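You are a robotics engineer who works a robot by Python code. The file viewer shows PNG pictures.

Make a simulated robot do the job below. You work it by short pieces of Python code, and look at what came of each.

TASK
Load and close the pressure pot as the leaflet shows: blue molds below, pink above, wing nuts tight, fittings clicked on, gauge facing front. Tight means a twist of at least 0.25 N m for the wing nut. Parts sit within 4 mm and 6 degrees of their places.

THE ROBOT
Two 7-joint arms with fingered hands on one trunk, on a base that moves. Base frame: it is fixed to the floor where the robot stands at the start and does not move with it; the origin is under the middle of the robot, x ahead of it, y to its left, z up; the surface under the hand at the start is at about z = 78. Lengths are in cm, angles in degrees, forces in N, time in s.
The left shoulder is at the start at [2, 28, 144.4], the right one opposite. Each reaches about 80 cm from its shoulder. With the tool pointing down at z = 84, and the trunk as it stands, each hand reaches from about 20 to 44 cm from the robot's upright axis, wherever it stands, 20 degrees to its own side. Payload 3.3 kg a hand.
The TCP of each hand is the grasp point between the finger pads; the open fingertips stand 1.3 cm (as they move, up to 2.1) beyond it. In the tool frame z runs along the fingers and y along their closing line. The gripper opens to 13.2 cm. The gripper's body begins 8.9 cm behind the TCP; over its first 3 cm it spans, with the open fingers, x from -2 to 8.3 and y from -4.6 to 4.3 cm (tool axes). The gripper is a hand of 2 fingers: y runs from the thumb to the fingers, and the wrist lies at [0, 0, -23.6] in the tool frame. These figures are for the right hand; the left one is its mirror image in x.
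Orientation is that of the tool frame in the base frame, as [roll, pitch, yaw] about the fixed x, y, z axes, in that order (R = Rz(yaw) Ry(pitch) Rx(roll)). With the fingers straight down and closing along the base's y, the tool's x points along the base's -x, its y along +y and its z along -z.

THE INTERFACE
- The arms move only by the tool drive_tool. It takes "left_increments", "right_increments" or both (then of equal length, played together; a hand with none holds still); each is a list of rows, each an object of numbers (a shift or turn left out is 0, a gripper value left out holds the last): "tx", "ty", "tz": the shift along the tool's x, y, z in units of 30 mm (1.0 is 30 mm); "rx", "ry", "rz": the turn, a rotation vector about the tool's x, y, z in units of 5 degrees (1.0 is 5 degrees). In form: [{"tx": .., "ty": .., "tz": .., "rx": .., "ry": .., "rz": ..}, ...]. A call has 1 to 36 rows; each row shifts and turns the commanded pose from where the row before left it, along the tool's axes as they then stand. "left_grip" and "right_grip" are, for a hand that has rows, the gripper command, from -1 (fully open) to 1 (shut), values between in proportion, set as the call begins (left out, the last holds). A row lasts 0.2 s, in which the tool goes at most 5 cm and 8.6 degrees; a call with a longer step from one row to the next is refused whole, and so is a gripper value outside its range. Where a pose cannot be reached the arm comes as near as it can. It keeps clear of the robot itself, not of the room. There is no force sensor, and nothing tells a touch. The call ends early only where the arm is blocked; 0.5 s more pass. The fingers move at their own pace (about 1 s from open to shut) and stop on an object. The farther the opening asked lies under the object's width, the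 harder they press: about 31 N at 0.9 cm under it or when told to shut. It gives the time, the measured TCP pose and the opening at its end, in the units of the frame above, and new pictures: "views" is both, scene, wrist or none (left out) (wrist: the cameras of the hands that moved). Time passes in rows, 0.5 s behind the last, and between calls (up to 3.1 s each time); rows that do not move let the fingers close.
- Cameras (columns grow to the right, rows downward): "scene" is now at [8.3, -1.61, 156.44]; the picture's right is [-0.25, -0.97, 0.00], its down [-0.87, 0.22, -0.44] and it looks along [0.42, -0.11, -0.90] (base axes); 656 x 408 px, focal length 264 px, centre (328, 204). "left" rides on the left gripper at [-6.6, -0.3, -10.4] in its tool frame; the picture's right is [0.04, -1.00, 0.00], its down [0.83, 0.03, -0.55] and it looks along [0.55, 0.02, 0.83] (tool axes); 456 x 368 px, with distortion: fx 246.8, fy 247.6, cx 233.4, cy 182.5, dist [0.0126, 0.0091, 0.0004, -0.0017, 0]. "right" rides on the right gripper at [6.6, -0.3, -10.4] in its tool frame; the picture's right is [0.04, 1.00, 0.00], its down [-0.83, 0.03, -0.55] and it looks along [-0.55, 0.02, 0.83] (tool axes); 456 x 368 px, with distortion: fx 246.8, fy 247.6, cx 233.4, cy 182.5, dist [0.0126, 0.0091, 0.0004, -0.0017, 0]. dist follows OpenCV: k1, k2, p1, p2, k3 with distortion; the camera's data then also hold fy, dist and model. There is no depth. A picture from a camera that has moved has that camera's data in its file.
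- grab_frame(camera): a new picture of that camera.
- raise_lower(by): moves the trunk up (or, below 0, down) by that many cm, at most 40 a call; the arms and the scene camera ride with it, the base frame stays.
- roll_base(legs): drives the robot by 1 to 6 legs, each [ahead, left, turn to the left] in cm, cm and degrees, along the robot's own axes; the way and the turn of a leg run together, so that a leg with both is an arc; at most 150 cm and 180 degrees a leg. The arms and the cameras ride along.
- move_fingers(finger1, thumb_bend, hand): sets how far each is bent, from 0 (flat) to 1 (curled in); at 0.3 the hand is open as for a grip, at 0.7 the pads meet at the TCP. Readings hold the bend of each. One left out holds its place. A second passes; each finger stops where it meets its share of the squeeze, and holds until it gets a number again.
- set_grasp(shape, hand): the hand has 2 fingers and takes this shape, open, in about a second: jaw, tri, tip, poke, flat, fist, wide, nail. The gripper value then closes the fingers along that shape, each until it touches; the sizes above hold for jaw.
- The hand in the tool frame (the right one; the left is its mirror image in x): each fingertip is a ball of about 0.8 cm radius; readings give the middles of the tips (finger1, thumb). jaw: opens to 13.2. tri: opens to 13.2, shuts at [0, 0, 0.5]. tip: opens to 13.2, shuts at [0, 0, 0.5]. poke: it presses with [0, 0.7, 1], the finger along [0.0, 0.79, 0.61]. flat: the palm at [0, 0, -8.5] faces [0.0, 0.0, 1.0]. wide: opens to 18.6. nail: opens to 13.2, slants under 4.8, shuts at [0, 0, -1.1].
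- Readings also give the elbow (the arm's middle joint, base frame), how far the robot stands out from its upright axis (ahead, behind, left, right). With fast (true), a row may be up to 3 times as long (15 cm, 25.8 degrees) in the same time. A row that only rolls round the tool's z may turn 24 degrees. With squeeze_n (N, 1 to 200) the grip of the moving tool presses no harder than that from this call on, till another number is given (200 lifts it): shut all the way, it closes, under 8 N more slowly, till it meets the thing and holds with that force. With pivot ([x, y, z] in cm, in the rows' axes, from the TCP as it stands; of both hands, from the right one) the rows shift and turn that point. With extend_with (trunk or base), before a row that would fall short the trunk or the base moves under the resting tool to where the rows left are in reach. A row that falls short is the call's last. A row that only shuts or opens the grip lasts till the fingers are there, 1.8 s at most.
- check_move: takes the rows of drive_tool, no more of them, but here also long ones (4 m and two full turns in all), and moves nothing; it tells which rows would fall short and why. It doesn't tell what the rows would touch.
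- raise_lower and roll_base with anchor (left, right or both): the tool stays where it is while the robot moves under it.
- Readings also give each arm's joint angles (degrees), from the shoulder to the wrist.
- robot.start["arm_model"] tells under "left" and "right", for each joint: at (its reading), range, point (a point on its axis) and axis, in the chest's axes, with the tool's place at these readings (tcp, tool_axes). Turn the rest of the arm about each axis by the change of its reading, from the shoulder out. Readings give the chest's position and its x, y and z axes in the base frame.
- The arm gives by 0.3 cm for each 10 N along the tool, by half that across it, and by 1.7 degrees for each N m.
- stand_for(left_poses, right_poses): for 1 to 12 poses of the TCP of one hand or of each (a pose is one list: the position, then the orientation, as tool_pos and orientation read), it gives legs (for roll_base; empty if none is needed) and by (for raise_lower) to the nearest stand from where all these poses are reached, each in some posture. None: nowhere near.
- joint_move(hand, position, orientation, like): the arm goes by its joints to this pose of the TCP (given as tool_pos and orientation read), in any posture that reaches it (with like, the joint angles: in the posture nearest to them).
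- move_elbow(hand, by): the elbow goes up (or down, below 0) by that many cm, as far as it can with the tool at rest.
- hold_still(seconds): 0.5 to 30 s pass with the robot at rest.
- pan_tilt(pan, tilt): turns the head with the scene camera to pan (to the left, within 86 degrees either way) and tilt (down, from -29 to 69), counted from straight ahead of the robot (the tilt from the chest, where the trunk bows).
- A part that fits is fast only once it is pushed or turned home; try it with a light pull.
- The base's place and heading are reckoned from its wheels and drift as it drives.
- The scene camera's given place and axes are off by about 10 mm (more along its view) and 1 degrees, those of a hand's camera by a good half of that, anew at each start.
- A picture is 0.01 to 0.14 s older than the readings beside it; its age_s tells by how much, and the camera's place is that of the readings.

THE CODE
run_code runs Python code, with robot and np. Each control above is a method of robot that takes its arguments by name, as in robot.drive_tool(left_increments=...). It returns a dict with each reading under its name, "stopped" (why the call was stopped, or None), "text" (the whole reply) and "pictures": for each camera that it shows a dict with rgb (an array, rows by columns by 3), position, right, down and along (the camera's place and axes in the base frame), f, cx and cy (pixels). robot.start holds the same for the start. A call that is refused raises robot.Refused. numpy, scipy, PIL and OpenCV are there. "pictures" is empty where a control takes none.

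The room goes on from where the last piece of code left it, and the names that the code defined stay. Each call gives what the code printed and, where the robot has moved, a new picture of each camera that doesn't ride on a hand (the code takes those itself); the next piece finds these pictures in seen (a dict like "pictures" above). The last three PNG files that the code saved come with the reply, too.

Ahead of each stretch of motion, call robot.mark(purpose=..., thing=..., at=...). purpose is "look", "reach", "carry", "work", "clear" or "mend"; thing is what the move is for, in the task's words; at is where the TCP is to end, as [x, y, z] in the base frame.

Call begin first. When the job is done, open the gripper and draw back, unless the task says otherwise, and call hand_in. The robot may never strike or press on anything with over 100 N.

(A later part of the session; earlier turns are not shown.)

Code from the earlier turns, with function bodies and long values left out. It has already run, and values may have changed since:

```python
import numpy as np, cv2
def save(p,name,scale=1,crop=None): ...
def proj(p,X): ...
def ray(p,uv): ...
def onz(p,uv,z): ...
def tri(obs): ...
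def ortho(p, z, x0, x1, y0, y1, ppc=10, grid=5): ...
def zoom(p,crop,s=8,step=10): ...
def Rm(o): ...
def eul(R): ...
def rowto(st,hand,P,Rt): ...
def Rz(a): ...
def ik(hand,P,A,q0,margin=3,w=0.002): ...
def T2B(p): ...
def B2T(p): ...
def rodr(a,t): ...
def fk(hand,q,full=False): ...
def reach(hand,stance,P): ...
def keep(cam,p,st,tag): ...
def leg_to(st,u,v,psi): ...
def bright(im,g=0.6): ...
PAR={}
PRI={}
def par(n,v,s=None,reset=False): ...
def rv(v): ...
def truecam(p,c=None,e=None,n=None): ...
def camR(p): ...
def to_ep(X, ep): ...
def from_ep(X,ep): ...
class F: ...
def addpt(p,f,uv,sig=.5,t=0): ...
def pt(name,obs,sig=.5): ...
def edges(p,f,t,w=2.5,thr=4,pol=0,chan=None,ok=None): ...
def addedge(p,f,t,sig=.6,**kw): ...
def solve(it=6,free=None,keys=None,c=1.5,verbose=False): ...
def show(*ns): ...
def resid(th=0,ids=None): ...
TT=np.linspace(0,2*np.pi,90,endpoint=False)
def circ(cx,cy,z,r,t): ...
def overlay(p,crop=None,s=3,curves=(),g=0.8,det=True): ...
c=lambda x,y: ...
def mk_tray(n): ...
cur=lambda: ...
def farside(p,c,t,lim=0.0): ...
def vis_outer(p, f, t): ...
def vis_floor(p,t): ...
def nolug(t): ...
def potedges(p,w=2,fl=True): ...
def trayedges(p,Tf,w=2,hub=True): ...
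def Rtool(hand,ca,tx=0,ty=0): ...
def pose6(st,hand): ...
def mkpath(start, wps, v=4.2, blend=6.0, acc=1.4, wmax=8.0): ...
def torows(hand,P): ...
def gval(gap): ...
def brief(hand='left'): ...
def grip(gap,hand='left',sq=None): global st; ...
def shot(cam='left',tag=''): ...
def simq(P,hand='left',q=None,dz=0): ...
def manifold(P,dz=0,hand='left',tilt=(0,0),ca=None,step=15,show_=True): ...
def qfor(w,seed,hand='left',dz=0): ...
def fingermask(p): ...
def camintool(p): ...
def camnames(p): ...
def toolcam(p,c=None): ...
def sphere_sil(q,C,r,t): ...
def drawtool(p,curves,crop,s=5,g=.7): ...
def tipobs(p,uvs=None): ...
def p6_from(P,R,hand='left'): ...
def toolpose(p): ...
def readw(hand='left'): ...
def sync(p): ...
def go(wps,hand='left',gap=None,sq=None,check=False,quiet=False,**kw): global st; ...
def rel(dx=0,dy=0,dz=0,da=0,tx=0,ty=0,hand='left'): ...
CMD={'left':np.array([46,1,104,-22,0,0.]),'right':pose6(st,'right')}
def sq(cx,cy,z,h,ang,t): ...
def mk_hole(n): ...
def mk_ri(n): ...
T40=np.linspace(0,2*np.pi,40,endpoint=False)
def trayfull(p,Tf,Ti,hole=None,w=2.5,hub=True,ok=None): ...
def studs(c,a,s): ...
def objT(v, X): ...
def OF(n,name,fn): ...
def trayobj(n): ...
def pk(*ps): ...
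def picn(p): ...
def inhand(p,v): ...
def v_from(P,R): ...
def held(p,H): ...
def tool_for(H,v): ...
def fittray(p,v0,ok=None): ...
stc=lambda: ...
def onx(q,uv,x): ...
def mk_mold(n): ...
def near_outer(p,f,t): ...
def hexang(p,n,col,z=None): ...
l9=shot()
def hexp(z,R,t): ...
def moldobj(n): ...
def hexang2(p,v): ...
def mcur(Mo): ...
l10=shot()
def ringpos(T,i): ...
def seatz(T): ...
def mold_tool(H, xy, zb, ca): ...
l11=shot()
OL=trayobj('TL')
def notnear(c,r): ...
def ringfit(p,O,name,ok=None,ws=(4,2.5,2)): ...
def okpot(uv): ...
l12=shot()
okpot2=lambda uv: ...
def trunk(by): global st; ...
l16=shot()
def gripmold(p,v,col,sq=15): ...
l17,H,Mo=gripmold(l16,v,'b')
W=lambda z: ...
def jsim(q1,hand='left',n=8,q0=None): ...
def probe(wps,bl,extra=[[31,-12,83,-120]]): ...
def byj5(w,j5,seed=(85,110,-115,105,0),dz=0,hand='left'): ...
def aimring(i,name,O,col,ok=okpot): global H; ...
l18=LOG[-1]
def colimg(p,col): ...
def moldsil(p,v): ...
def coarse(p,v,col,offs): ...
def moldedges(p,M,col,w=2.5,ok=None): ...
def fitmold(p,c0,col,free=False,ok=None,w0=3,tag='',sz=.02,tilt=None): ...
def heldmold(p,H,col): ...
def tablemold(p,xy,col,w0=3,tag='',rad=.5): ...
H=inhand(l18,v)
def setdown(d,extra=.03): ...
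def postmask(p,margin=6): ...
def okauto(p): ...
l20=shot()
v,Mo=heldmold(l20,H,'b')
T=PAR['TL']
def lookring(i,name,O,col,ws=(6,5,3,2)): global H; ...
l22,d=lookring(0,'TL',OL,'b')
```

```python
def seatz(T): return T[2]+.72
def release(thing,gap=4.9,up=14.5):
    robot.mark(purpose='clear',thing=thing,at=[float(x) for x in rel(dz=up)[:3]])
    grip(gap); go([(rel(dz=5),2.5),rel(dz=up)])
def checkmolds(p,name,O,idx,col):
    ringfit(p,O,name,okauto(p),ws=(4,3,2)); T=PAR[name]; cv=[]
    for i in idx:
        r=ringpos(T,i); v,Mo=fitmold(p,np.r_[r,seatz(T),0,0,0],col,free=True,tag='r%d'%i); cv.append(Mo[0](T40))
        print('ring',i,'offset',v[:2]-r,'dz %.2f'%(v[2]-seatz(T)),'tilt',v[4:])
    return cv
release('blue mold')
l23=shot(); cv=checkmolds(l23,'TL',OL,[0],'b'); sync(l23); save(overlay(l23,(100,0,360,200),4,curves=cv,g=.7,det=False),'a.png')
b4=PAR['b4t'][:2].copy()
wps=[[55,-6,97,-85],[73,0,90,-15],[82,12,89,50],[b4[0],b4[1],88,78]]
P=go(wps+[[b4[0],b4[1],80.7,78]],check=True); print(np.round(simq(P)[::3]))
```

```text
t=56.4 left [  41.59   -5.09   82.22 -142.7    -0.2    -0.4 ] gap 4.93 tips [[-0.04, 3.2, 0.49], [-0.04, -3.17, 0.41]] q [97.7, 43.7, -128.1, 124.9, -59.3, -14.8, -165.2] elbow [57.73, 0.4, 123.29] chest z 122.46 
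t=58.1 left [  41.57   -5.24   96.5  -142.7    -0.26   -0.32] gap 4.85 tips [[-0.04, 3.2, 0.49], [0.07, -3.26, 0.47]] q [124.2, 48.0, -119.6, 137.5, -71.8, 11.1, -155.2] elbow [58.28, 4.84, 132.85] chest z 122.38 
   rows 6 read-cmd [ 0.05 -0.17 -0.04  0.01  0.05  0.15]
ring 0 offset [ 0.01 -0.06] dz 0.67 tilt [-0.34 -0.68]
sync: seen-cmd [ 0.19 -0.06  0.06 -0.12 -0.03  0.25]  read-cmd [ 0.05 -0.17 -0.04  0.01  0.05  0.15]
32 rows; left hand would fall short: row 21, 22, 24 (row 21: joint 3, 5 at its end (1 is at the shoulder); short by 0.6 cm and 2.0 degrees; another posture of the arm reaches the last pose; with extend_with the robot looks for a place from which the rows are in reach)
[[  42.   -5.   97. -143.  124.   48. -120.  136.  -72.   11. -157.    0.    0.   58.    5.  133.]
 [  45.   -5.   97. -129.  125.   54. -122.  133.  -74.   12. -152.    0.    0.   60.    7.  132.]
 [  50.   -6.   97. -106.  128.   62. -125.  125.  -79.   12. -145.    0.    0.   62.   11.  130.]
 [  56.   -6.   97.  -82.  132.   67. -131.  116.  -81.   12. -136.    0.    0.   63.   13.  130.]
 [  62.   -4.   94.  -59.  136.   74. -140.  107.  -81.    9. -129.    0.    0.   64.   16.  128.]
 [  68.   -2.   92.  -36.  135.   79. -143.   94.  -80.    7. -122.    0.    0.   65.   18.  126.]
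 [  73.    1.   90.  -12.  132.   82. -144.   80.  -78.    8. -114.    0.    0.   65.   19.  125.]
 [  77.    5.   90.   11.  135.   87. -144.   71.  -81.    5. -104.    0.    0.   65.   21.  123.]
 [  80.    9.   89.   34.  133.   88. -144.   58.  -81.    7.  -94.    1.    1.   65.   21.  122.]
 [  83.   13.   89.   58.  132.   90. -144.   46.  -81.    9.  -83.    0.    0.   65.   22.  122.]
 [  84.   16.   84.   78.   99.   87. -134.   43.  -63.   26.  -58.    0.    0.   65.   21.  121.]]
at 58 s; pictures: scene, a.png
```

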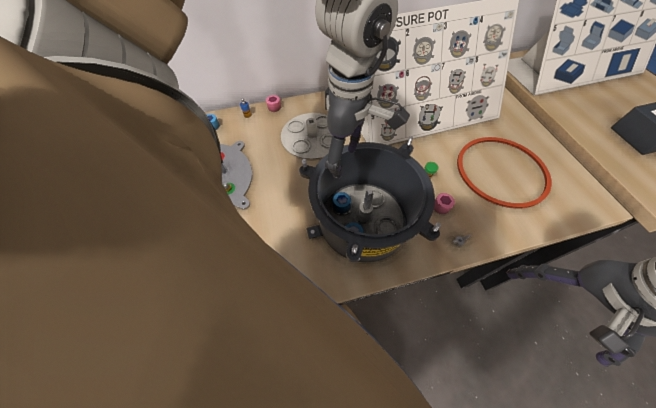

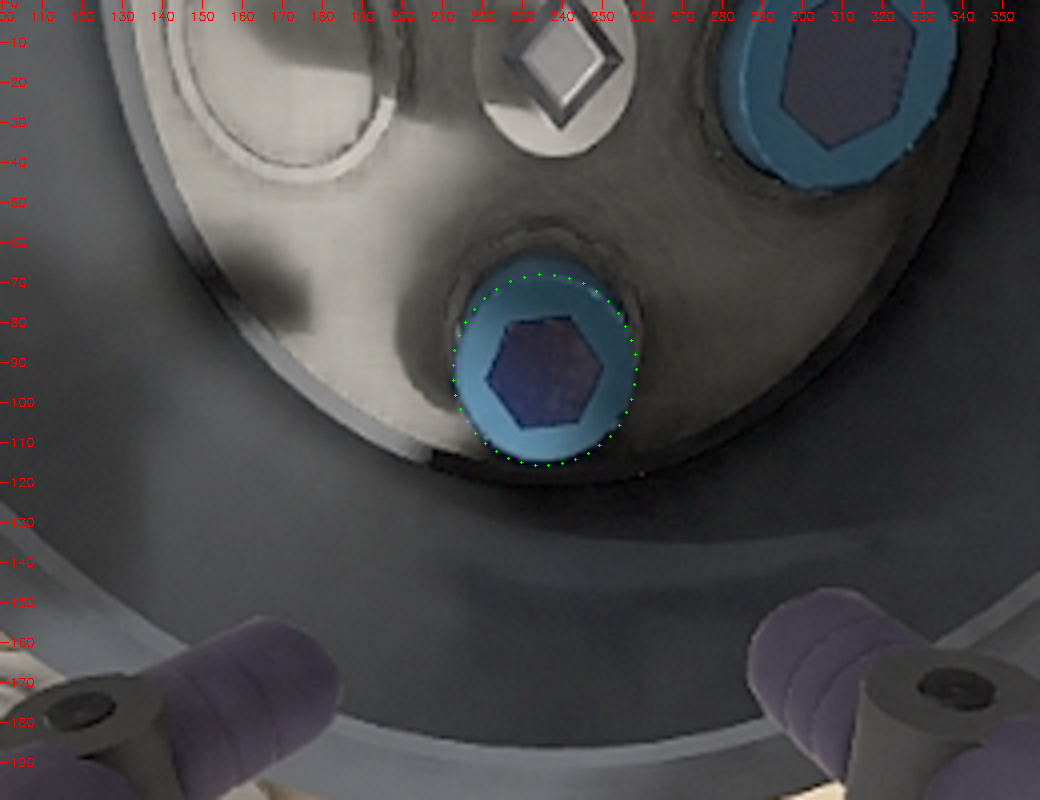

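```python
for wps in [[[55,-6,97,-90],[71,1,87,-20],[80,13,86.5,45],[b4[0],b4[1],86.5,78]],
            [[54,-5,97,-95],[68,3,87.5,-30],[78,14,86.5,35],[b4[0],b4[1],86,78]]]:
    P=go(wps+[[b4[0],b4[1],80.7,78]],check=True); print(np.round(simq(P)[::3]))
```

```text
31 rows; every row is in reach
[[  42.   -5.   97. -143.  124.   48. -120.  136.  -72.   11. -157.    0.    0.   58.    5.  133.]
 [  45.   -5.   97. -128.  126.   55. -122.  132.  -75.   12. -153.    0.    0.   60.    8.  132.]
 [  51.   -6.   97. -104.  128.   63. -126.  123.  -80.   12. -147.    0.    0.   62.   11.  130.]
 [  57.   -5.   96.  -81.  131.   70. -133.  114.  -81.   10. -138.    0.    0.   64.   14.  129.]
 [  63.   -3.   92.  -57.  130.   78. -136.  106.  -81.    5. -130.    0.    0.   65.   17.  126.]
 [  68.   -0.   89.  -33.  127.   83. -139.   94.  -77.    3. -121.    0.    0.   65.   19.  124.]
 [  73.    3.   87.   -9.  126.   88. -139.   84.  -76.    3. -111.    0.    0.   65.   21.  122.]
 [  76.    7.   87.   15.  126.   95. -134.   76.  -81.   -1. -101.    0.    0.   65.   24.  121.]
 [  79.   12.   87.   39.  117.   98. -124.   66.  -81.    0.  -90.    0.    0.   65.   25.  120.]
 [  82.   14.   86.   63.  116.   94. -128.   51.  -78.    7.  -77.    0.    0.   65.   24.  121.]
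 [  84.   16.   82.   78.   94.   86. -141.   45.  -52.   32.  -49.    0.    0.   65.   21.  120.]]
31 rows; every row is in reach
[[  42.   -5.   97. -143.  124.   48. -120.  136.  -72.   11. -157.    0.    0.   58.    5.  133.]
 [  45.   -5.   97. -128.  126.   55. -123.  133.  -75.   12. -153.    0.    0.   61.    8.  132.]
 [  52.   -5.   97. -105.  129.   65. -126.  125.  -81.   12. -147.    0.    0.   63.   12.  130.]
 [  57.   -3.   95.  -81.  135.   73. -136.  118.  -81.    9. -138.    0.    0.   64.   16.  128.]
 [  62.   -0.   91.  -57.  138.   82. -144.  111.  -81.    3. -129.    0.    0.   65.   19.  125.]
 [  67.    3.   88.  -33.   90.   91.  -99.  100.  -81.   -2. -122.    0.    0.   65.   22.  122.]
 [  71.    7.   87.   -9.   90.   96. -100.   93.  -78.   -1. -110.    0.    0.   65.   25.  122.]
 [  75.   11.   87.   15.   89.  100. -102.   85.  -77.    1.  -99.    0.    0.   64.   27.  122.]
 [  79.   14.   86.   38.   90.  101. -104.   73.  -76.    5.  -87.    0.    0.   64.   27.  122.]
 [  82.   15.   86.   62.   89.   95. -107.   56.  -74.   11.  -74.    0.    0.   65.   25.  122.]
 [  84.   16.   82.   78.   73.   85. -116.   42.  -56.   30.  -54.    0.    0.   65.   20.  120.]]
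at 58 s; pictures: scene
```

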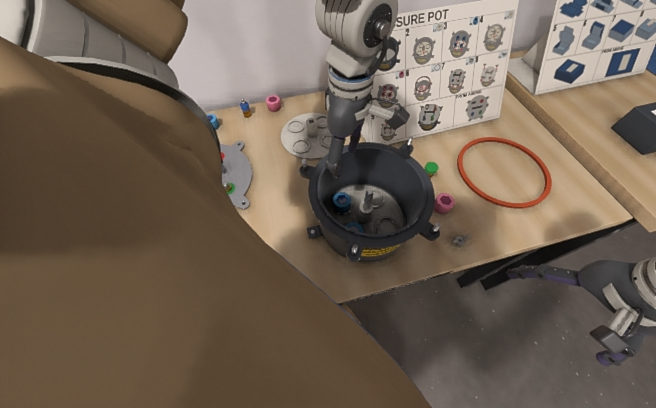

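```python
robot.mark(purpose='reach',thing='blue mold',at=[float(b4[0]),float(b4[1]),80.6])
go([[55,-6,97,-90],[71,1,87,-20],[80,13,86.5,45],[b4[0],b4[1],86,78]],gap=5.8)
l24=shot(); v,Mo=tablemold(l24,b4,'b',rad=.8); print(v,b4); sync(l24)
save(overlay(l24,curves=mcur(Mo)),'a.png')
```

```text
t=64.8 left [84.47 15.66 85.97 77.9  -0.12 -0.08] gap 5.77 tips [[-0.05, 3.71, 0.5], [0.0, -3.81, 0.52]] q [88.6, 91.4, -110.6, 44.6, -73.0, 16.2, -64.6] elbow [64.72, 22.88, 121.36] chest z 122.36 
   rows 30 read-cmd [ 0.01 -0.02 -0.03 -0.1  -0.12 -0.08]
[84.44 15.51 78.11 11.03  0.    0.  ] [84.46 15.68]
sync: seen-cmd [ 0.13 -0.12  0.03 -0.17 -0.03 -0.05]  read-cmd [ 0.01 -0.02 -0.03 -0.1  -0.12 -0.08]
at 65 s; pictures: scene, a.png
```

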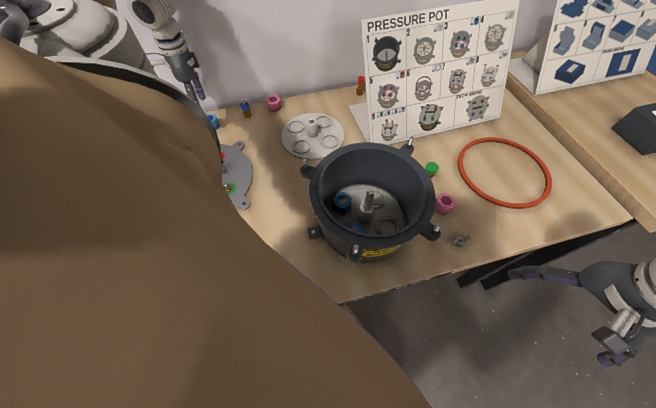

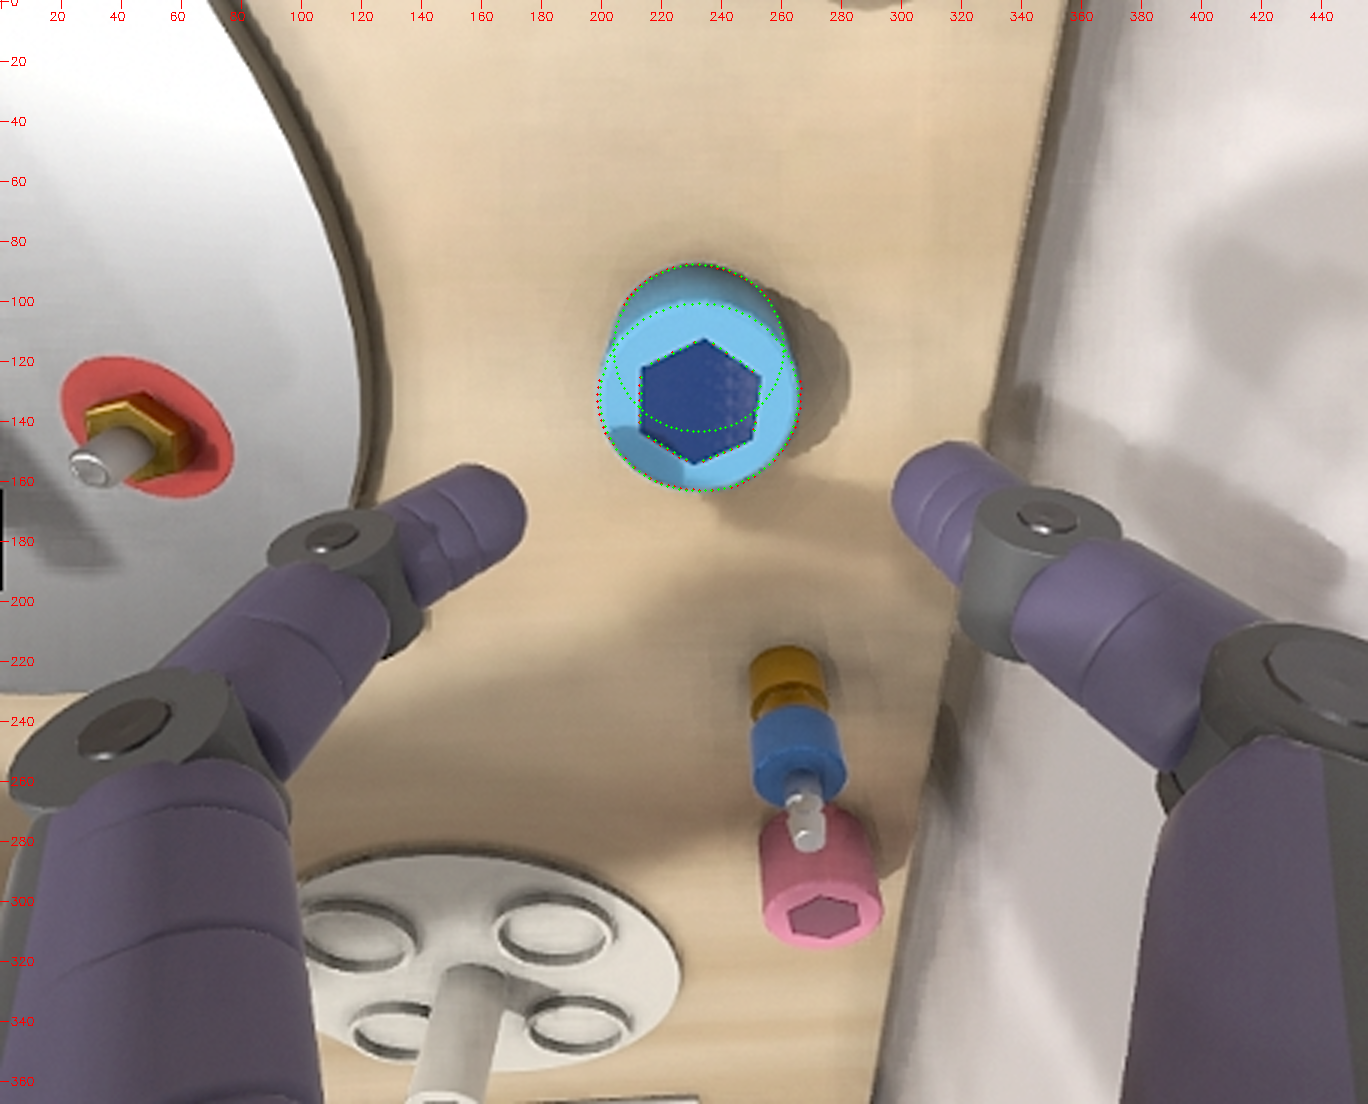

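```python
go([([v[0],v[1],80.6,78],2.2)])
l25=shot(); v,Mo=tablemold(l25,v,'b'); H=inhand(l25,v); print(H[0])
assert abs(H[0][0])<.2 and abs(H[0][1])<.4
l26,H,Mo=gripmold(l25,v,'b',18)
TL=PAR['TL'].copy(); r=ringpos(TL,2); zs=seatz(TL); ca=TL[3]+45+180-180
W=lambda z:mold_tool(H,r,z,ca)
robot.mark(purpose='carry',thing='blue mold',at=[float(x) for x in W(zs)[:3]])
for wps,bl in [([(rel(-.5,0,5.5),3),[75,6,86.5,70],[69,-1,88,62],[52,-8,97.5,48],W(94.9),(W(zs+1.3),2.6)],[2,4,4,6,2.5]),
               ([(rel(-.5,0,5.5),3),[72,1,87,65],[52,-8,97.5,48],W(94.9),(W(zs+1.3),2.6)],[2,4,6,2.5])]:
    P=go(wps,check=True,blend=bl); print(np.round(simq(P)[::3]))
```

```text
t=66.2 left [84.21 15.57 80.64 78.4   0.    0.  ] gap 5.77 tips [[-0.05, 3.71, 0.5], [0.0, -3.81, 0.52]] q [75.3, 87.4, -119.7, 47.3, -52.6, 28.3, -49.8] elbow [65.05, 21.37, 120.3] chest z 122.36 
   rows 4 read-cmd [-0.23  0.06  0.04  0.4   0.    0.  ]
[-0.02 -0.08  2.64]
t=68.5 left [84.18 15.61 80.69 78.4   0.    0.  ] gap 3.64 tips [[-0.01, 2.73, 0.52], [-0.02, -2.47, 0.4]] q [75.5, 87.5, -119.5, 47.5, -53.0, 27.9, -50.0] elbow [65.05, 21.37, 120.3] chest z 122.36 
in hand [0.1  0.11 2.68]
sync: seen-cmd [-0.04  0.09  0.28  0.36  0.06  0.05]  read-cmd [-0.26  0.1   0.09  0.4   0.    0.  ]
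24 rows; every row is in reach
[[  84.   16.   81.   78.   75.   86. -120.   45.  -53.   29.  -50.    0.    0.   65.   21.  120.]
 [  82.   14.   86.   77.   88.   94. -105.   55.  -75.   10.  -59.    0.    0.   65.   24.  122.]
 [  74.    5.   87.   69.   92.   91. -103.   82.  -77.    2.  -39.    0.    0.   65.   23.  122.]
 [  66.   -2.   90.   59.  112.   81. -120.   98.  -81.    2.  -22.    0.    0.   65.   17.  124.]
 [  56.   -6.   95.   51.  125.   66. -126.  114.  -81.   10.   -3.    0.    0.   64.   12.  129.]
 [  44.   -9.   98.   42.  121.   48. -118.  122.  -76.   15.   15.    0.    0.   59.    4.  132.]
 [  33.  -11.   97.   34.  116.   26. -111.  119.  -71.   15.   26.    0.    0.   50.   -3.  133.]
 [  32.  -12.   89.   33.  105.   23. -117.  115.  -66.    4.   25.    0.    0.   49.   -5.  128.]
 [  32.  -12.   84.   33.   97.   21. -121.  109.  -61.   -3.   21.    0.    0.   49.   -6.  124.]]
24 rows; every row is in reach
[[  84.   16.   81.   78.   75.   86. -120.   45.  -53.   29.  -50.    0.    0.   65.   21.  120.]
 [  83.   14.   86.   77.   88.   93. -106.   54.  -75.   10.  -59.    0.    0.   65.   24.  122.]
 [  75.    5.   87.   68.   91.   90. -103.   79.  -78.    2.  -41.    0.    0.   65.   22.  122.]
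 [  66.   -2.   90.   60.  120.   81. -127.   99.  -81.    3.  -22.    0.    0.   65.   18.  124.]
 [  56.   -6.   96.   51.  126.   66. -127.  115.  -81.   10.   -2.    0.    0.   64.   12.  129.]
 [  44.   -9.   98.   42.  122.   48. -119.  122.  -75.   15.   15.    0.    0.   59.    4.  132.]
 [  33.  -11.   97.   34.  117.   26. -112.  119.  -70.   15.   26.    0.    0.   50.   -3.  133.]
 [  32.  -12.   89.   33.  106.   23. -118.  115.  -65.    4.   25.    0.    0.   49.   -5.  128.]
 [  32.  -12.   84.   33.   98.   21. -122.  109.  -61.   -3.   21.    0.    0.   48.   -6.  124.]]
at 68 s; pictures: scene
```

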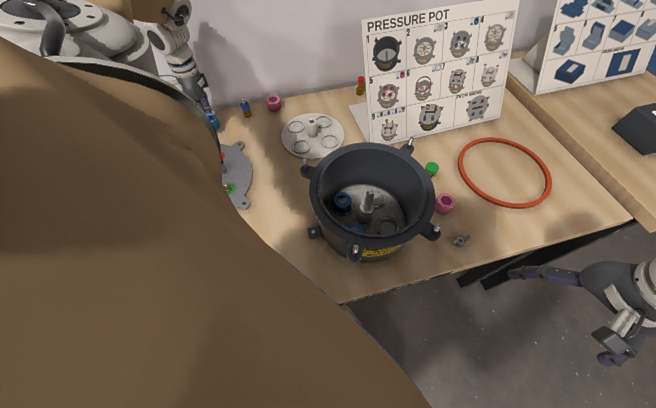

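```python
go([(rel(-.5,0,5.5),3),[72,2,87,65],[52,-8,97.5,48],W(94.9),(W(zs+1.3),2.6)],blend=[2,4,6,2.5])
l27,d=lookring(2,'TL',OL,'b')
```

```text
t=73.9 left [ 31.77 -11.31  83.47  33.3    0.25  -0.2 ] gap 3.63 tips [[-0.03, 2.63, 0.49], [-0.02, -2.47, 0.4]] q [97.1, 21.5, -120.7, 111.2, -61.5, -4.6, 22.2] elbow [48.53, -5.95, 123.88] chest z 122.45 
   rows 23 read-cmd [-0.19  0.27 -0.16 -0.08  0.17 -0.19]
pic [-0.01 -0.   -0.11 -0.02 -0.03 -0.02] TL [ 36.62  -8.35  78.96 -11.81]
ring-mold [-0.03 -0.26 -0.8 ] tilt [ 0.58 -2.23] in hand [-0.07  0.08  3.01] was [0.1  0.11 2.68] tool-cmd [-0.17  0.21 -0.14 -0.15  0.14 -0.21]
at 74 s; pictures: scene, a.png
```

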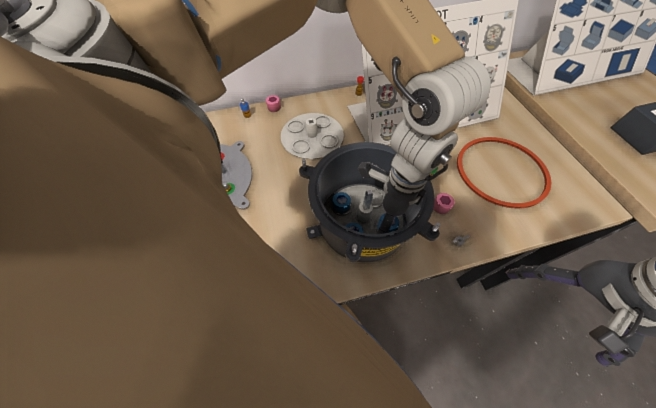

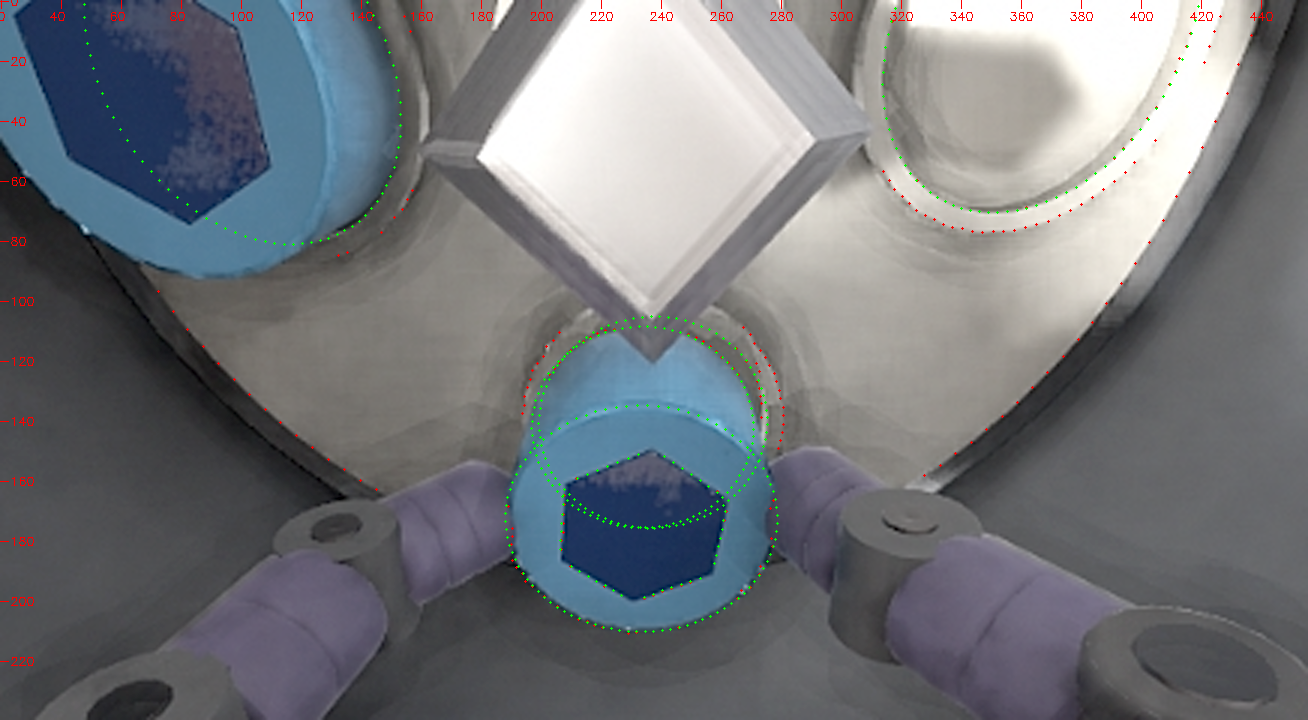

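```python
sync(l27)
def setdown(d,extra=.0):
    go([(rel(d[0]*1.1,d[1]*1.1,min(0,d[2]+.65)),.4),(rel(d[0],d[1],d[2]+extra),.5)],blend=.05)
setdown(d)
l28,d=lookring(2,'TL',OL,'b')
```

```text
sync: seen-cmd [-0.17  0.21 -0.14 -0.15  0.14 -0.21]  read-cmd [-0.19  0.27 -0.16 -0.08  0.17 -0.19]
t=74.8 left [ 31.74 -11.75  82.59  33.3    0.25  -0.2 ] gap 3.62 tips [[-0.03, 2.63, 0.49], [-0.02, -2.47, 0.4]] q [96.0, 21.0, -121.1, 109.2, -60.9, -4.9, 20.8] elbow [48.22, -6.37, 123.28] chest z 122.45 
   rows 3 read-cmd [-0.02 -0.12 -0.11  0.07  0.03  0.02]
pic [-0.05  0.   -0.08 -0.01 -0.03 -0.02] TL [ 36.63  -8.35  78.97 -11.75]
ring-mold [-0.04  0.05 -0.02] tilt [ 0.67 -1.3 ] in hand [-0.04  0.1   2.99] was [-0.07  0.08  3.01] tool-cmd [ 0.09 -0.06  0.    0.03  0.06 -0.05]
at 75 s; pictures: scene, a.png
```

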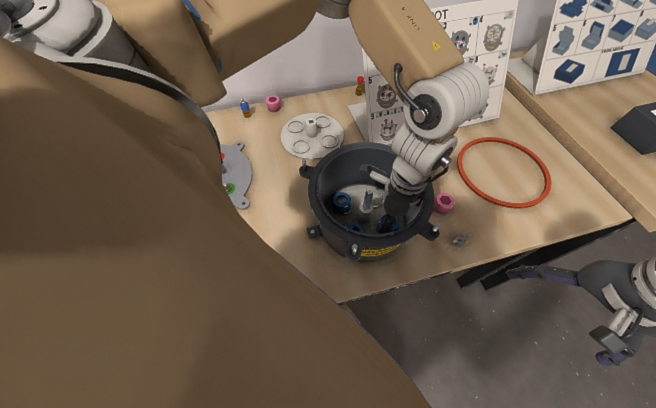

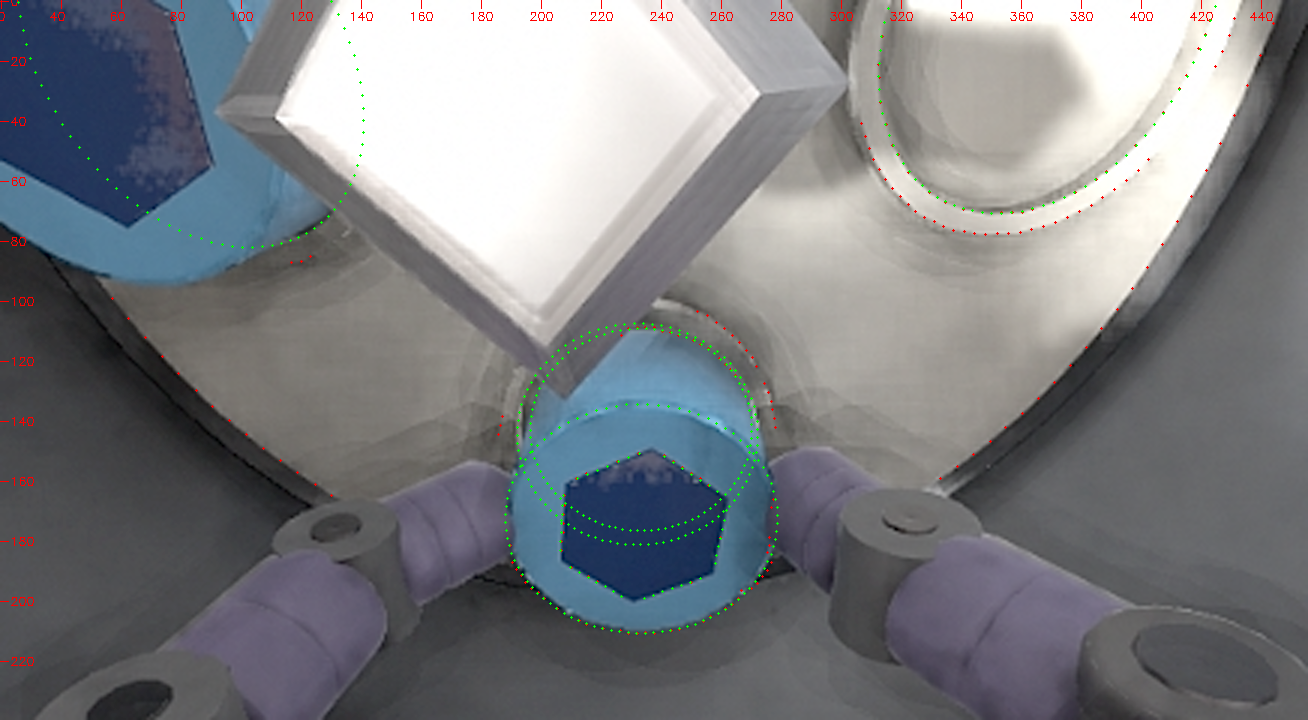

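```python
for p,z in [(l9,2.6),(l10,2.6),(l11,2.6),(l12,2.6),(l16,2.5),(l17,2.5),(l18,2.7),(l25,2.6),(l26,2.6),(l27,3.)]:
    P,R=toolpose(p); v,_=heldmold(p,(np.array([0,0,z]),R.T),'b'); print(p['id'],p['st']['time_s'],'gap',p['st']['left_finger_gap'],p['st']['left_bend'],inhand(p,v)[0],v[4:])
release('blue mold')
l29=shot(); cv=checkmolds(l29,'TL',OL,[2],'b'); sync(l29); save(overlay(l29,(100,0,360,200),4,curves=cv,g=.7,det=False),'a.png')
```

```text
15 25.7 gap 5.83 [0.52, 0.52] [-0.02  0.16  2.65] [-0.33 -0.33]
16 27.2 gap 3.75 [0.59, 0.59] [-0.02  0.11  2.6 ] [ 0.32 -1.24]
17 30.6 gap 3.75 [0.59, 0.59] [-0.1   0.1   2.38] [-0.28 -1.17]
18 31.5 gap 3.76 [0.59, 0.59] [-0.06  0.11  2.38] [-0.09 -0.68]
23 42.9 gap 5.79 [0.53, 0.52] [-0.01 -0.02  2.55] [-0.21 -0.54]
24 44.2 gap 3.84 [0.59, 0.58] [-0.04 -0.02  2.46] [ 0.03 -0.79]
25 52.3 gap 3.83 [0.6, 0.58] [-0.16 -0.07  2.71] [0.66 0.16]
32 66.2 gap 5.77 [0.53, 0.53] [-0.03 -0.08  2.65] [ 0.47 -0.1 ]
33 68.5 gap 3.64 [0.59, 0.59] [0.   0.08 2.56] [ 0.63 -0.87]
34 73.9 gap 3.63 [0.59, 0.59] [-0.07  0.08  3.02] [ 0.65 -2.2 ]
t=75.8 left [ 31.75 -11.74  82.55  33.3    0.25  -0.2 ] gap 4.96 tips [[-0.07, 3.29, 0.49], [-0.02, -3.29, 0.47]] q [95.9, 21.2, -121.1, 109.3, -60.8, -5.1, 20.8] elbow [48.22, -6.37, 123.28] chest z 122.45 
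t=77.6 left [ 31.86 -11.54  97.07  33.3    0.25  -0.2 ] gap 4.96 tips [[-0.07, 3.29, 0.49], [-0.02, -3.29, 0.47]] q [116.2, 25.6, -110.4, 120.1, -71.1, 15.0, 28.2] elbow [49.56, -3.16, 133.41] chest z 122.49 
   rows 6 read-cmd [ 0.1   0.09 -0.13  0.07  0.03  0.02]
ring 2 offset [ 0.1  -0.05] dz 0.44 tilt [-0.06 -0.67]
sync: seen-cmd [ 0.12  0.09 -0.1  -0.03  0.15  0.  ]  read-cmd [ 0.1   0.09 -0.13  0.07  0.03  0.02]
at 78 s; pictures: scene, a.png
```

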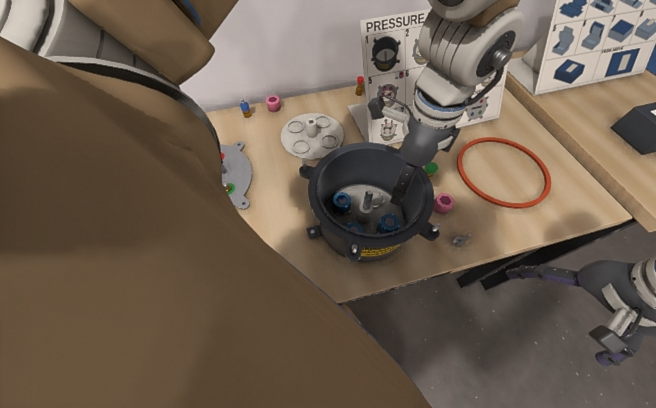

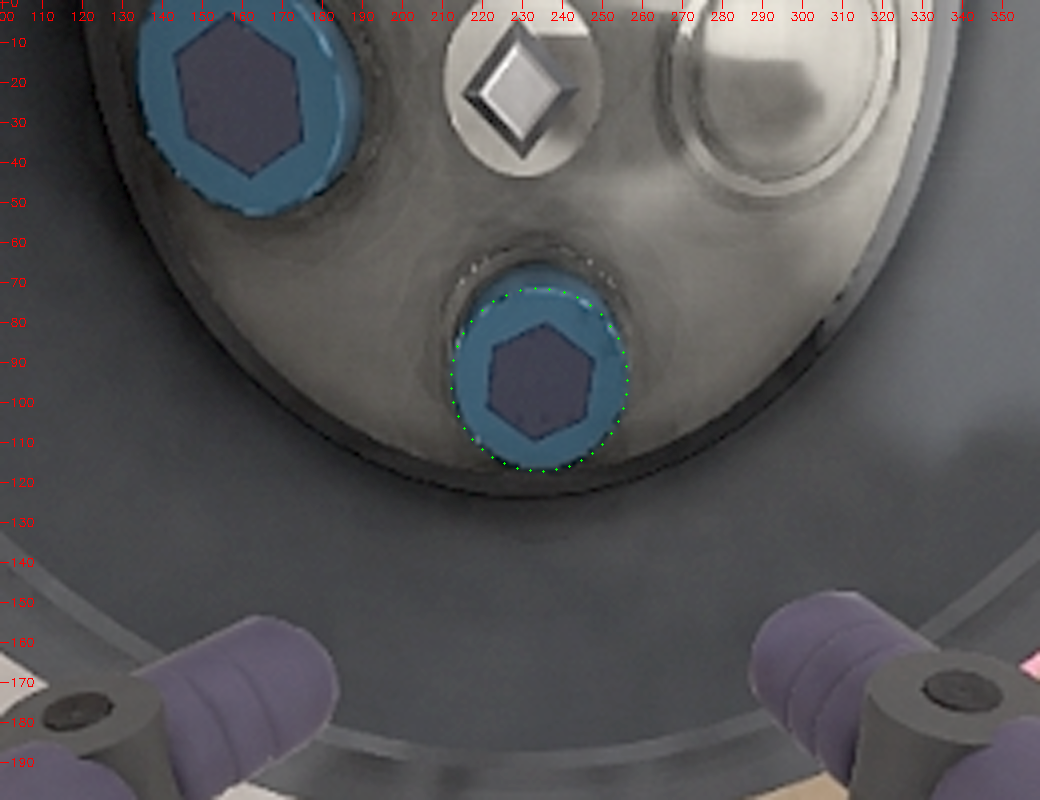

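```python
def lean(az,deg):   # top of the hand leans toward azimuth az
    return [-deg*np.sin(np.radians(az)),deg*np.cos(np.radians(az))]
def attip(X,ca,t=(0,0),back=0,dz=0):
    z=Rtool('left',ca,*t)[:,2]; return np.r_[np.array(X,float)-z*(.47+back)+[0,0,dz],ca,t]
b3=PAR['b3t'][:2].copy()+[0,-.15]; t6=lean(168,6); print(t6)
wps=[[53,-6,97,65],[70,2,87.5,105],np.r_[80,17,86.5,145,t6],attip([*b3,85.3],168,t6)]
P=go(wps+[attip([*b3,80],168,t6)],check=True); print(np.round(simq(P)[::3]))
```

```text
[np.float64(-1.247470144906556), np.float64(-5.868885604402834)]
22 rows; every row is in reach
[[  32.  -12.   97.   33.  116.   25. -111.  118.  -71.   15.   26.    0.    0.   50.   -3.  133.]
 [  39.  -10.   97.   44.  118.   40. -114.  124.  -73.   14.   28.    0.    0.   56.    1.  132.]
 [  51.   -6.   97.   62.  124.   62. -121.  123.  -81.   12.   21.    0.    0.   62.   10.  130.]
 [  61.   -2.   92.   84.  133.   79. -138.  111.  -81.    4.   16.    0.    0.   65.   17.  126.]
 [  70.    3.   88.  108.  126.   92. -133.   93.  -81.   -2.   11.    0.    0.   65.   22.  122.]
 [  76.   12.   87.  131.  109.  105. -113.   86.  -81.   -7.   14.    0.    0.   64.   29.  120.]
 [  83.   20.   86.  154.  107.  109. -112.   64.  -77.   -5.   11.    0.    0.   63.   31.  120.]
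 [  88.   24.   82.  168.   85.   93. -144.   43.  -34.   36.   42.    0.    0.   65.   25.  120.]]
at 78 s; pictures: scene
```

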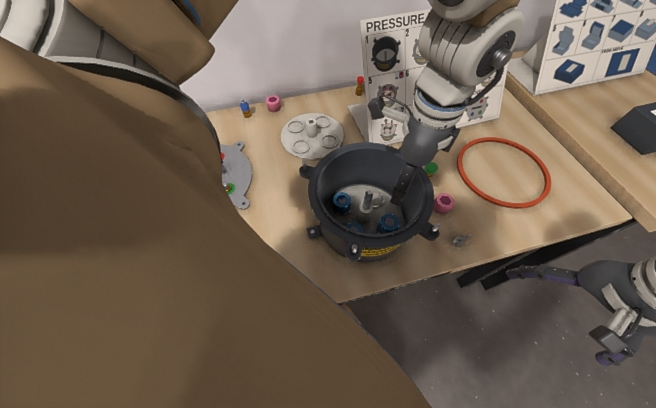

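```python
robot.mark(purpose='reach',thing='blue mold',at=[float(b3[0]),float(b3[1]),80.5])
go(wps,gap=5.8)
l30=shot(); v,Mo=tablemold(l30,b3,'b',rad=.8); print(v,b3); sync(l30)
save(overlay(l30,curves=mcur(Mo)),'a.png')
```

```text
t=83.1 left [ 88.19  24.27  85.4  168.28  -1.47  -5.62] gap 5.79 tips [[0.02, 3.68, 0.56], [0.0, -3.72, 0.39]] q [82.8, 98.8, -115.6, 40.7, -61.1, 24.4, 19.7] elbow [64.49, 26.42, 120.98] chest z 122.13 
   rows 21 read-cmd [-0.29 -0.07 -0.37  0.28 -0.22  0.25]
[88.28 24.38 78.13 -3.    0.    0.  ] [88.53 24.33]
sync: seen-cmd [-0.3  -0.08 -0.25  0.19 -0.22  0.4 ]  read-cmd [-0.29 -0.07 -0.37  0.28 -0.22  0.25]
at 83 s; pictures: scene, a.png
```

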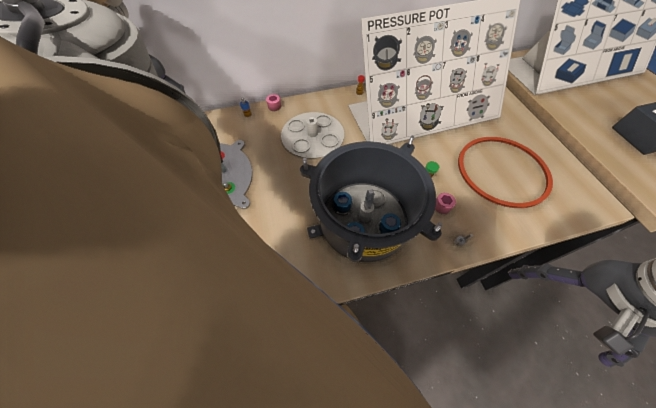

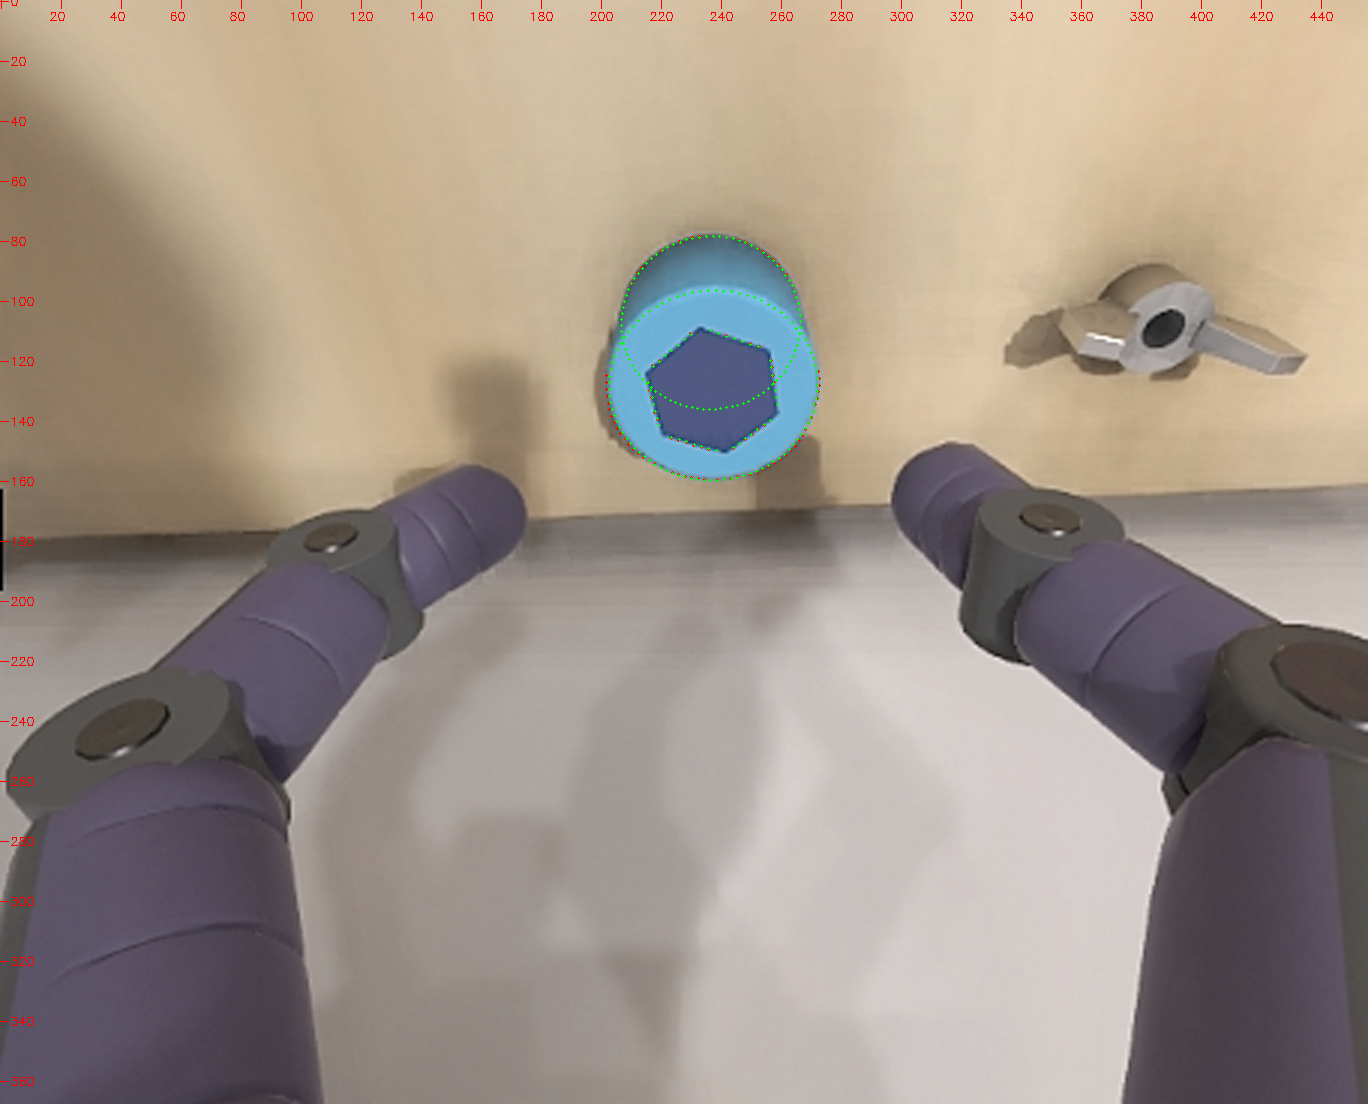

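```python
go([(attip([v[0],v[1],80.0],168,t6),2.2)])
l31=shot(); v,Mo=tablemold(l31,v,'b'); H=inhand(l31,v); print(H[0], inhand(l31,v+[0,0,1.9,0,0,0])[0])
assert abs(inhand(l31,v+[0,0,1.9,0,0,0])[0][0])<.2 and abs(H[0][1])<.4
l32,H,Mo=gripmold(l31,v,'b',13)
TL=PAR['TL'].copy(); r=ringpos(TL,3); zs=seatz(TL); ca=TL[3]+45+270-180
W=lambda z:mold_tool(H,r,z,ca); print(W(zs))
robot.mark(purpose='carry',thing='blue mold',at=[float(x) for x in W(zs)[:3]])
tt=W(zs)[4:]
wps=[(rel(-.7,0,5.7),3),np.r_[72,3,87.3,150,tt],np.r_[52,-9,97.5,135,tt],W(94.9),(W(zs+1.3),2.6)]; bl=[2,4,6,2.5]
P=go(wps,check=True,blend=bl); print(np.round(simq(P)[::3])); probe(wps,bl,[[31,-12,83,100]])
```

```text
t=84.5 left [ 88.48  24.51  80.27 168.21  -1.15  -5.99] gap 5.79 tips [[0.02, 3.68, 0.56], [0.0, -3.72, 0.39]] q [83.6, 94.5, -143.3, 45.4, -32.6, 34.1, 43.2] elbow [64.62, 25.3, 119.86] chest z 122.13 
   rows 4 read-cmd [ 0.25  0.12 -0.2   0.21  0.1  -0.12]
[-0.29  0.03  2.13] [-0.09  0.03  0.24]
t=85.9 left [ 88.49  24.5   80.25 168.21  -1.17  -6.09] gap 3.84 tips [[-0.01, 2.57, 0.47], [-0.02, -2.65, 0.41]] q [83.6, 94.5, -143.2, 45.5, -32.7, 34.0, 43.1] elbow [64.62, 25.3, 119.86] chest z 122.13 
in hand [-0.29  0.    2.08]
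sync: seen-cmd [ 0.16 -0.08 -0.22  0.13  0.05 -0.04]  read-cmd [ 0.26  0.11 -0.22  0.21  0.08 -0.22]
[ 39.84 -13.25  81.78 123.23  -5.02  -3.34]
24 rows; left hand would fall short: row 21, 22, 23, 24 (row 21: joint 1, 2 at its end (1 is at the shoulder); short by 1.6 cm and 0.0 degrees; another posture of the arm reaches the last pose; with extend_with the robot looks for a place from which the rows are in reach)
[[  88.   24.   80.  168.   80.   93. -144.   45.  -29.   36.   47.    0.    0.   65.   25.  120.]
 [  86.   23.   86.  167.   78.  103. -105.   53.  -63.   17.   24.    0.    0.   64.   28.  122.]
 [  79.   13.   87.  158.   82.  104.  -98.   82.  -69.    2.   38.    0.    0.   64.   29.  122.]
 [  72.    3.   88.  150.   85.   96.  -95.   97.  -74.   -4.   53.    0.    0.   65.   25.  122.]
 [  62.   -3.   92.  143.  -22.  111.    4.  117.  -61.    4.   79.    0.    0.   64.   18.  131.]
 [  52.   -9.   97.  135.  -35.  132.   24.  124.  -55.   11.   97.    0.    0.   59.   10.  137.]
 [  41.  -13.   97.  124.  -57.  144.   57.  121.  -68.   10.  106.    0.    0.   54.    1.  134.]
 [  40.  -13.   89.  123.  -63.  144.   46.  120.  -55.   -1.  103.    2.    3.   55.   -0.  131.]
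 [  40.  -13.   83.  123.  -63.  144.   33.  120.  -40.   -6.   98.    4.    5.   55.    0.  131.]]
24 left hand would fall short: row 21, 22, 23, 24, 25 (row 21: joint 1, 2 at its end (1 is at the shoulder); short by 1.6 cm and 0.0 degrees; another posture of the arm reaches the last pose; with extend_with the robot looks for a place from which the rows are in reach)
at 86 s; pictures: scene
```

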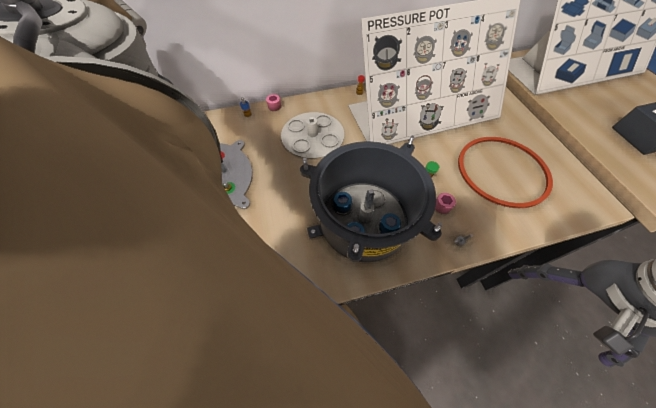

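```python
for wps,bl in [([(rel(-.7,0,5.7),3),[78,12,86.5,160],[73,0,86.8,152],[53,-9,97.5,137],W(94.9),(W(zs+1.3),2.6)],[2,5,4,6,2.5]),
               ([(rel(-.7,0,5.7),3),[78,11,86.3,160],[72,-3,86.6,152],[53,-10,97.5,137],W(94.9),(W(zs+1.3),2.6)],[2,5,3,6,2.5])]:
    P=go(wps,check=True,blend=bl); print(np.round(simq(P)[::3]))
```

```text
24 rows; every row is in reach
[[  88.   24.   80.  168.   80.   93. -144.   45.  -29.   36.   47.    0.    0.   65.   25.  120.]
 [  86.   23.   86.  167.   78.  102. -105.   52.  -64.   17.   24.    0.    0.   64.   28.  122.]
 [  79.   13.   86.  160.   82.   99.  -97.   74.  -74.    5.   38.    0.    0.   65.   27.  122.]
 [  73.    1.   87.  153.   85.   85.  -95.   78.  -79.    1.   48.    0.    0.   65.   19.  121.]
 [  63.   -4.   92.  145.  122.   75. -128.  101.  -81.    6.   70.    0.    0.   65.   16.  125.]
 [  53.   -9.   97.  136.  124.   60. -123.  113.  -80.   13.   89.    0.    0.   62.    9.  130.]
 [  41.  -13.   97.  125.  119.   39. -116.  120.  -74.    9.  104.    0.    0.   55.    1.  132.]
 [  40.  -13.   89.  123.  107.   35. -120.  116.  -67.   -3.  104.    0.    0.   54.   -2.  128.]
 [  40.  -13.   83.  123.   98.   33. -124.  110.  -61.  -10.  100.    0.    0.   53.   -3.  124.]]
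25 rows; every row is in reach
[[  88.   24.   80.  168.   80.   93. -144.   45.  -29.   36.   47.    0.    0.   65.   25.  120.]
 [  87.   23.   86.  167.   78.  101. -106.   51.  -64.   17.   23.    0.    0.   64.   28.  122.]
 [  79.   13.   86.  161.   82.   99.  -98.   72.  -74.    6.   37.    0.    0.   65.   26.  122.]
 [  74.    2.   86.  155.   85.   85.  -96.   76.  -78.    2.   48.    0.    0.   65.   19.  121.]
 [  66.   -5.   90.  147.  107.   75. -114.   90.  -81.    4.   64.    0.    0.   65.   15.  124.]
 [  56.   -9.   96.  139.  122.   62. -123.  107.  -81.   11.   83.    0.    0.   63.   10.  129.]
 [  44.  -12.   97.  128.  119.   45. -116.  118.  -77.   10.  100.    0.    0.   58.    3.  131.]
 [  40.  -13.   91.  123.  109.   36. -117.  117.  -71.   -0.  104.    0.    0.   54.   -1.  129.]
 [  40.  -13.   84.  123.   98.   34. -121.  111.  -64.  -10.  100.    0.    0.   54.   -3.  124.]]
at 86 s; pictures: scene
```

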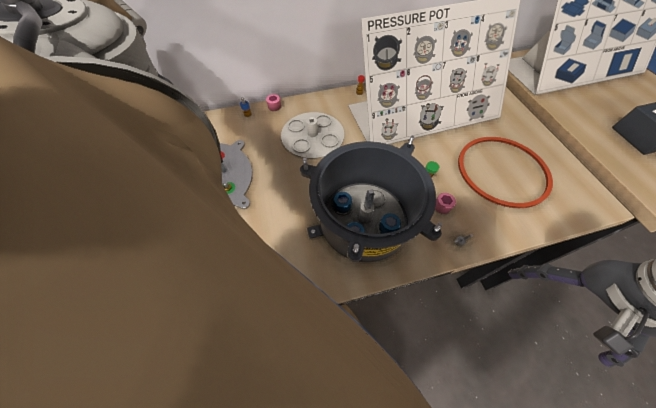

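```python
go([(rel(-.7,0,5.7),3),[78,12,86.5,160],[73,0,86.8,152],[53,-9,97.5,137],W(94.9),(W(zs+1.3),2.6)],blend=[2,5,4,6,2.5])
l33,d=lookring(3,'TL',OL,'b')
```

```text
t=91.8 left [ 39.52 -12.93  82.99 122.91  -4.93  -3.43] gap 3.7 tips [[-0.01, 2.57, 0.47], [0.0, -2.59, 0.39]] q [98.0, 32.7, -124.0, 112.7, -61.2, -12.0, 101.7] elbow [53.34, -3.69, 124.02] chest z 122.48 
   rows 24 read-cmd [-0.32  0.32 -0.09 -0.32  0.09 -0.09]
pic [ 0.11 -0.05 -0.07 -0.05 -0.04 -0.06] TL [ 36.62  -8.36  78.97 -11.63]
ring-mold [ 0.19 -0.19 -1.15] tilt [-0.05 -0.01] in hand [-0.1   0.08  2.29] was [-0.29  0.    2.08] tool-cmd [-0.24  0.4   0.05 -0.4   0.14 -0.11]
at 92 s; pictures: scene, a.png
```

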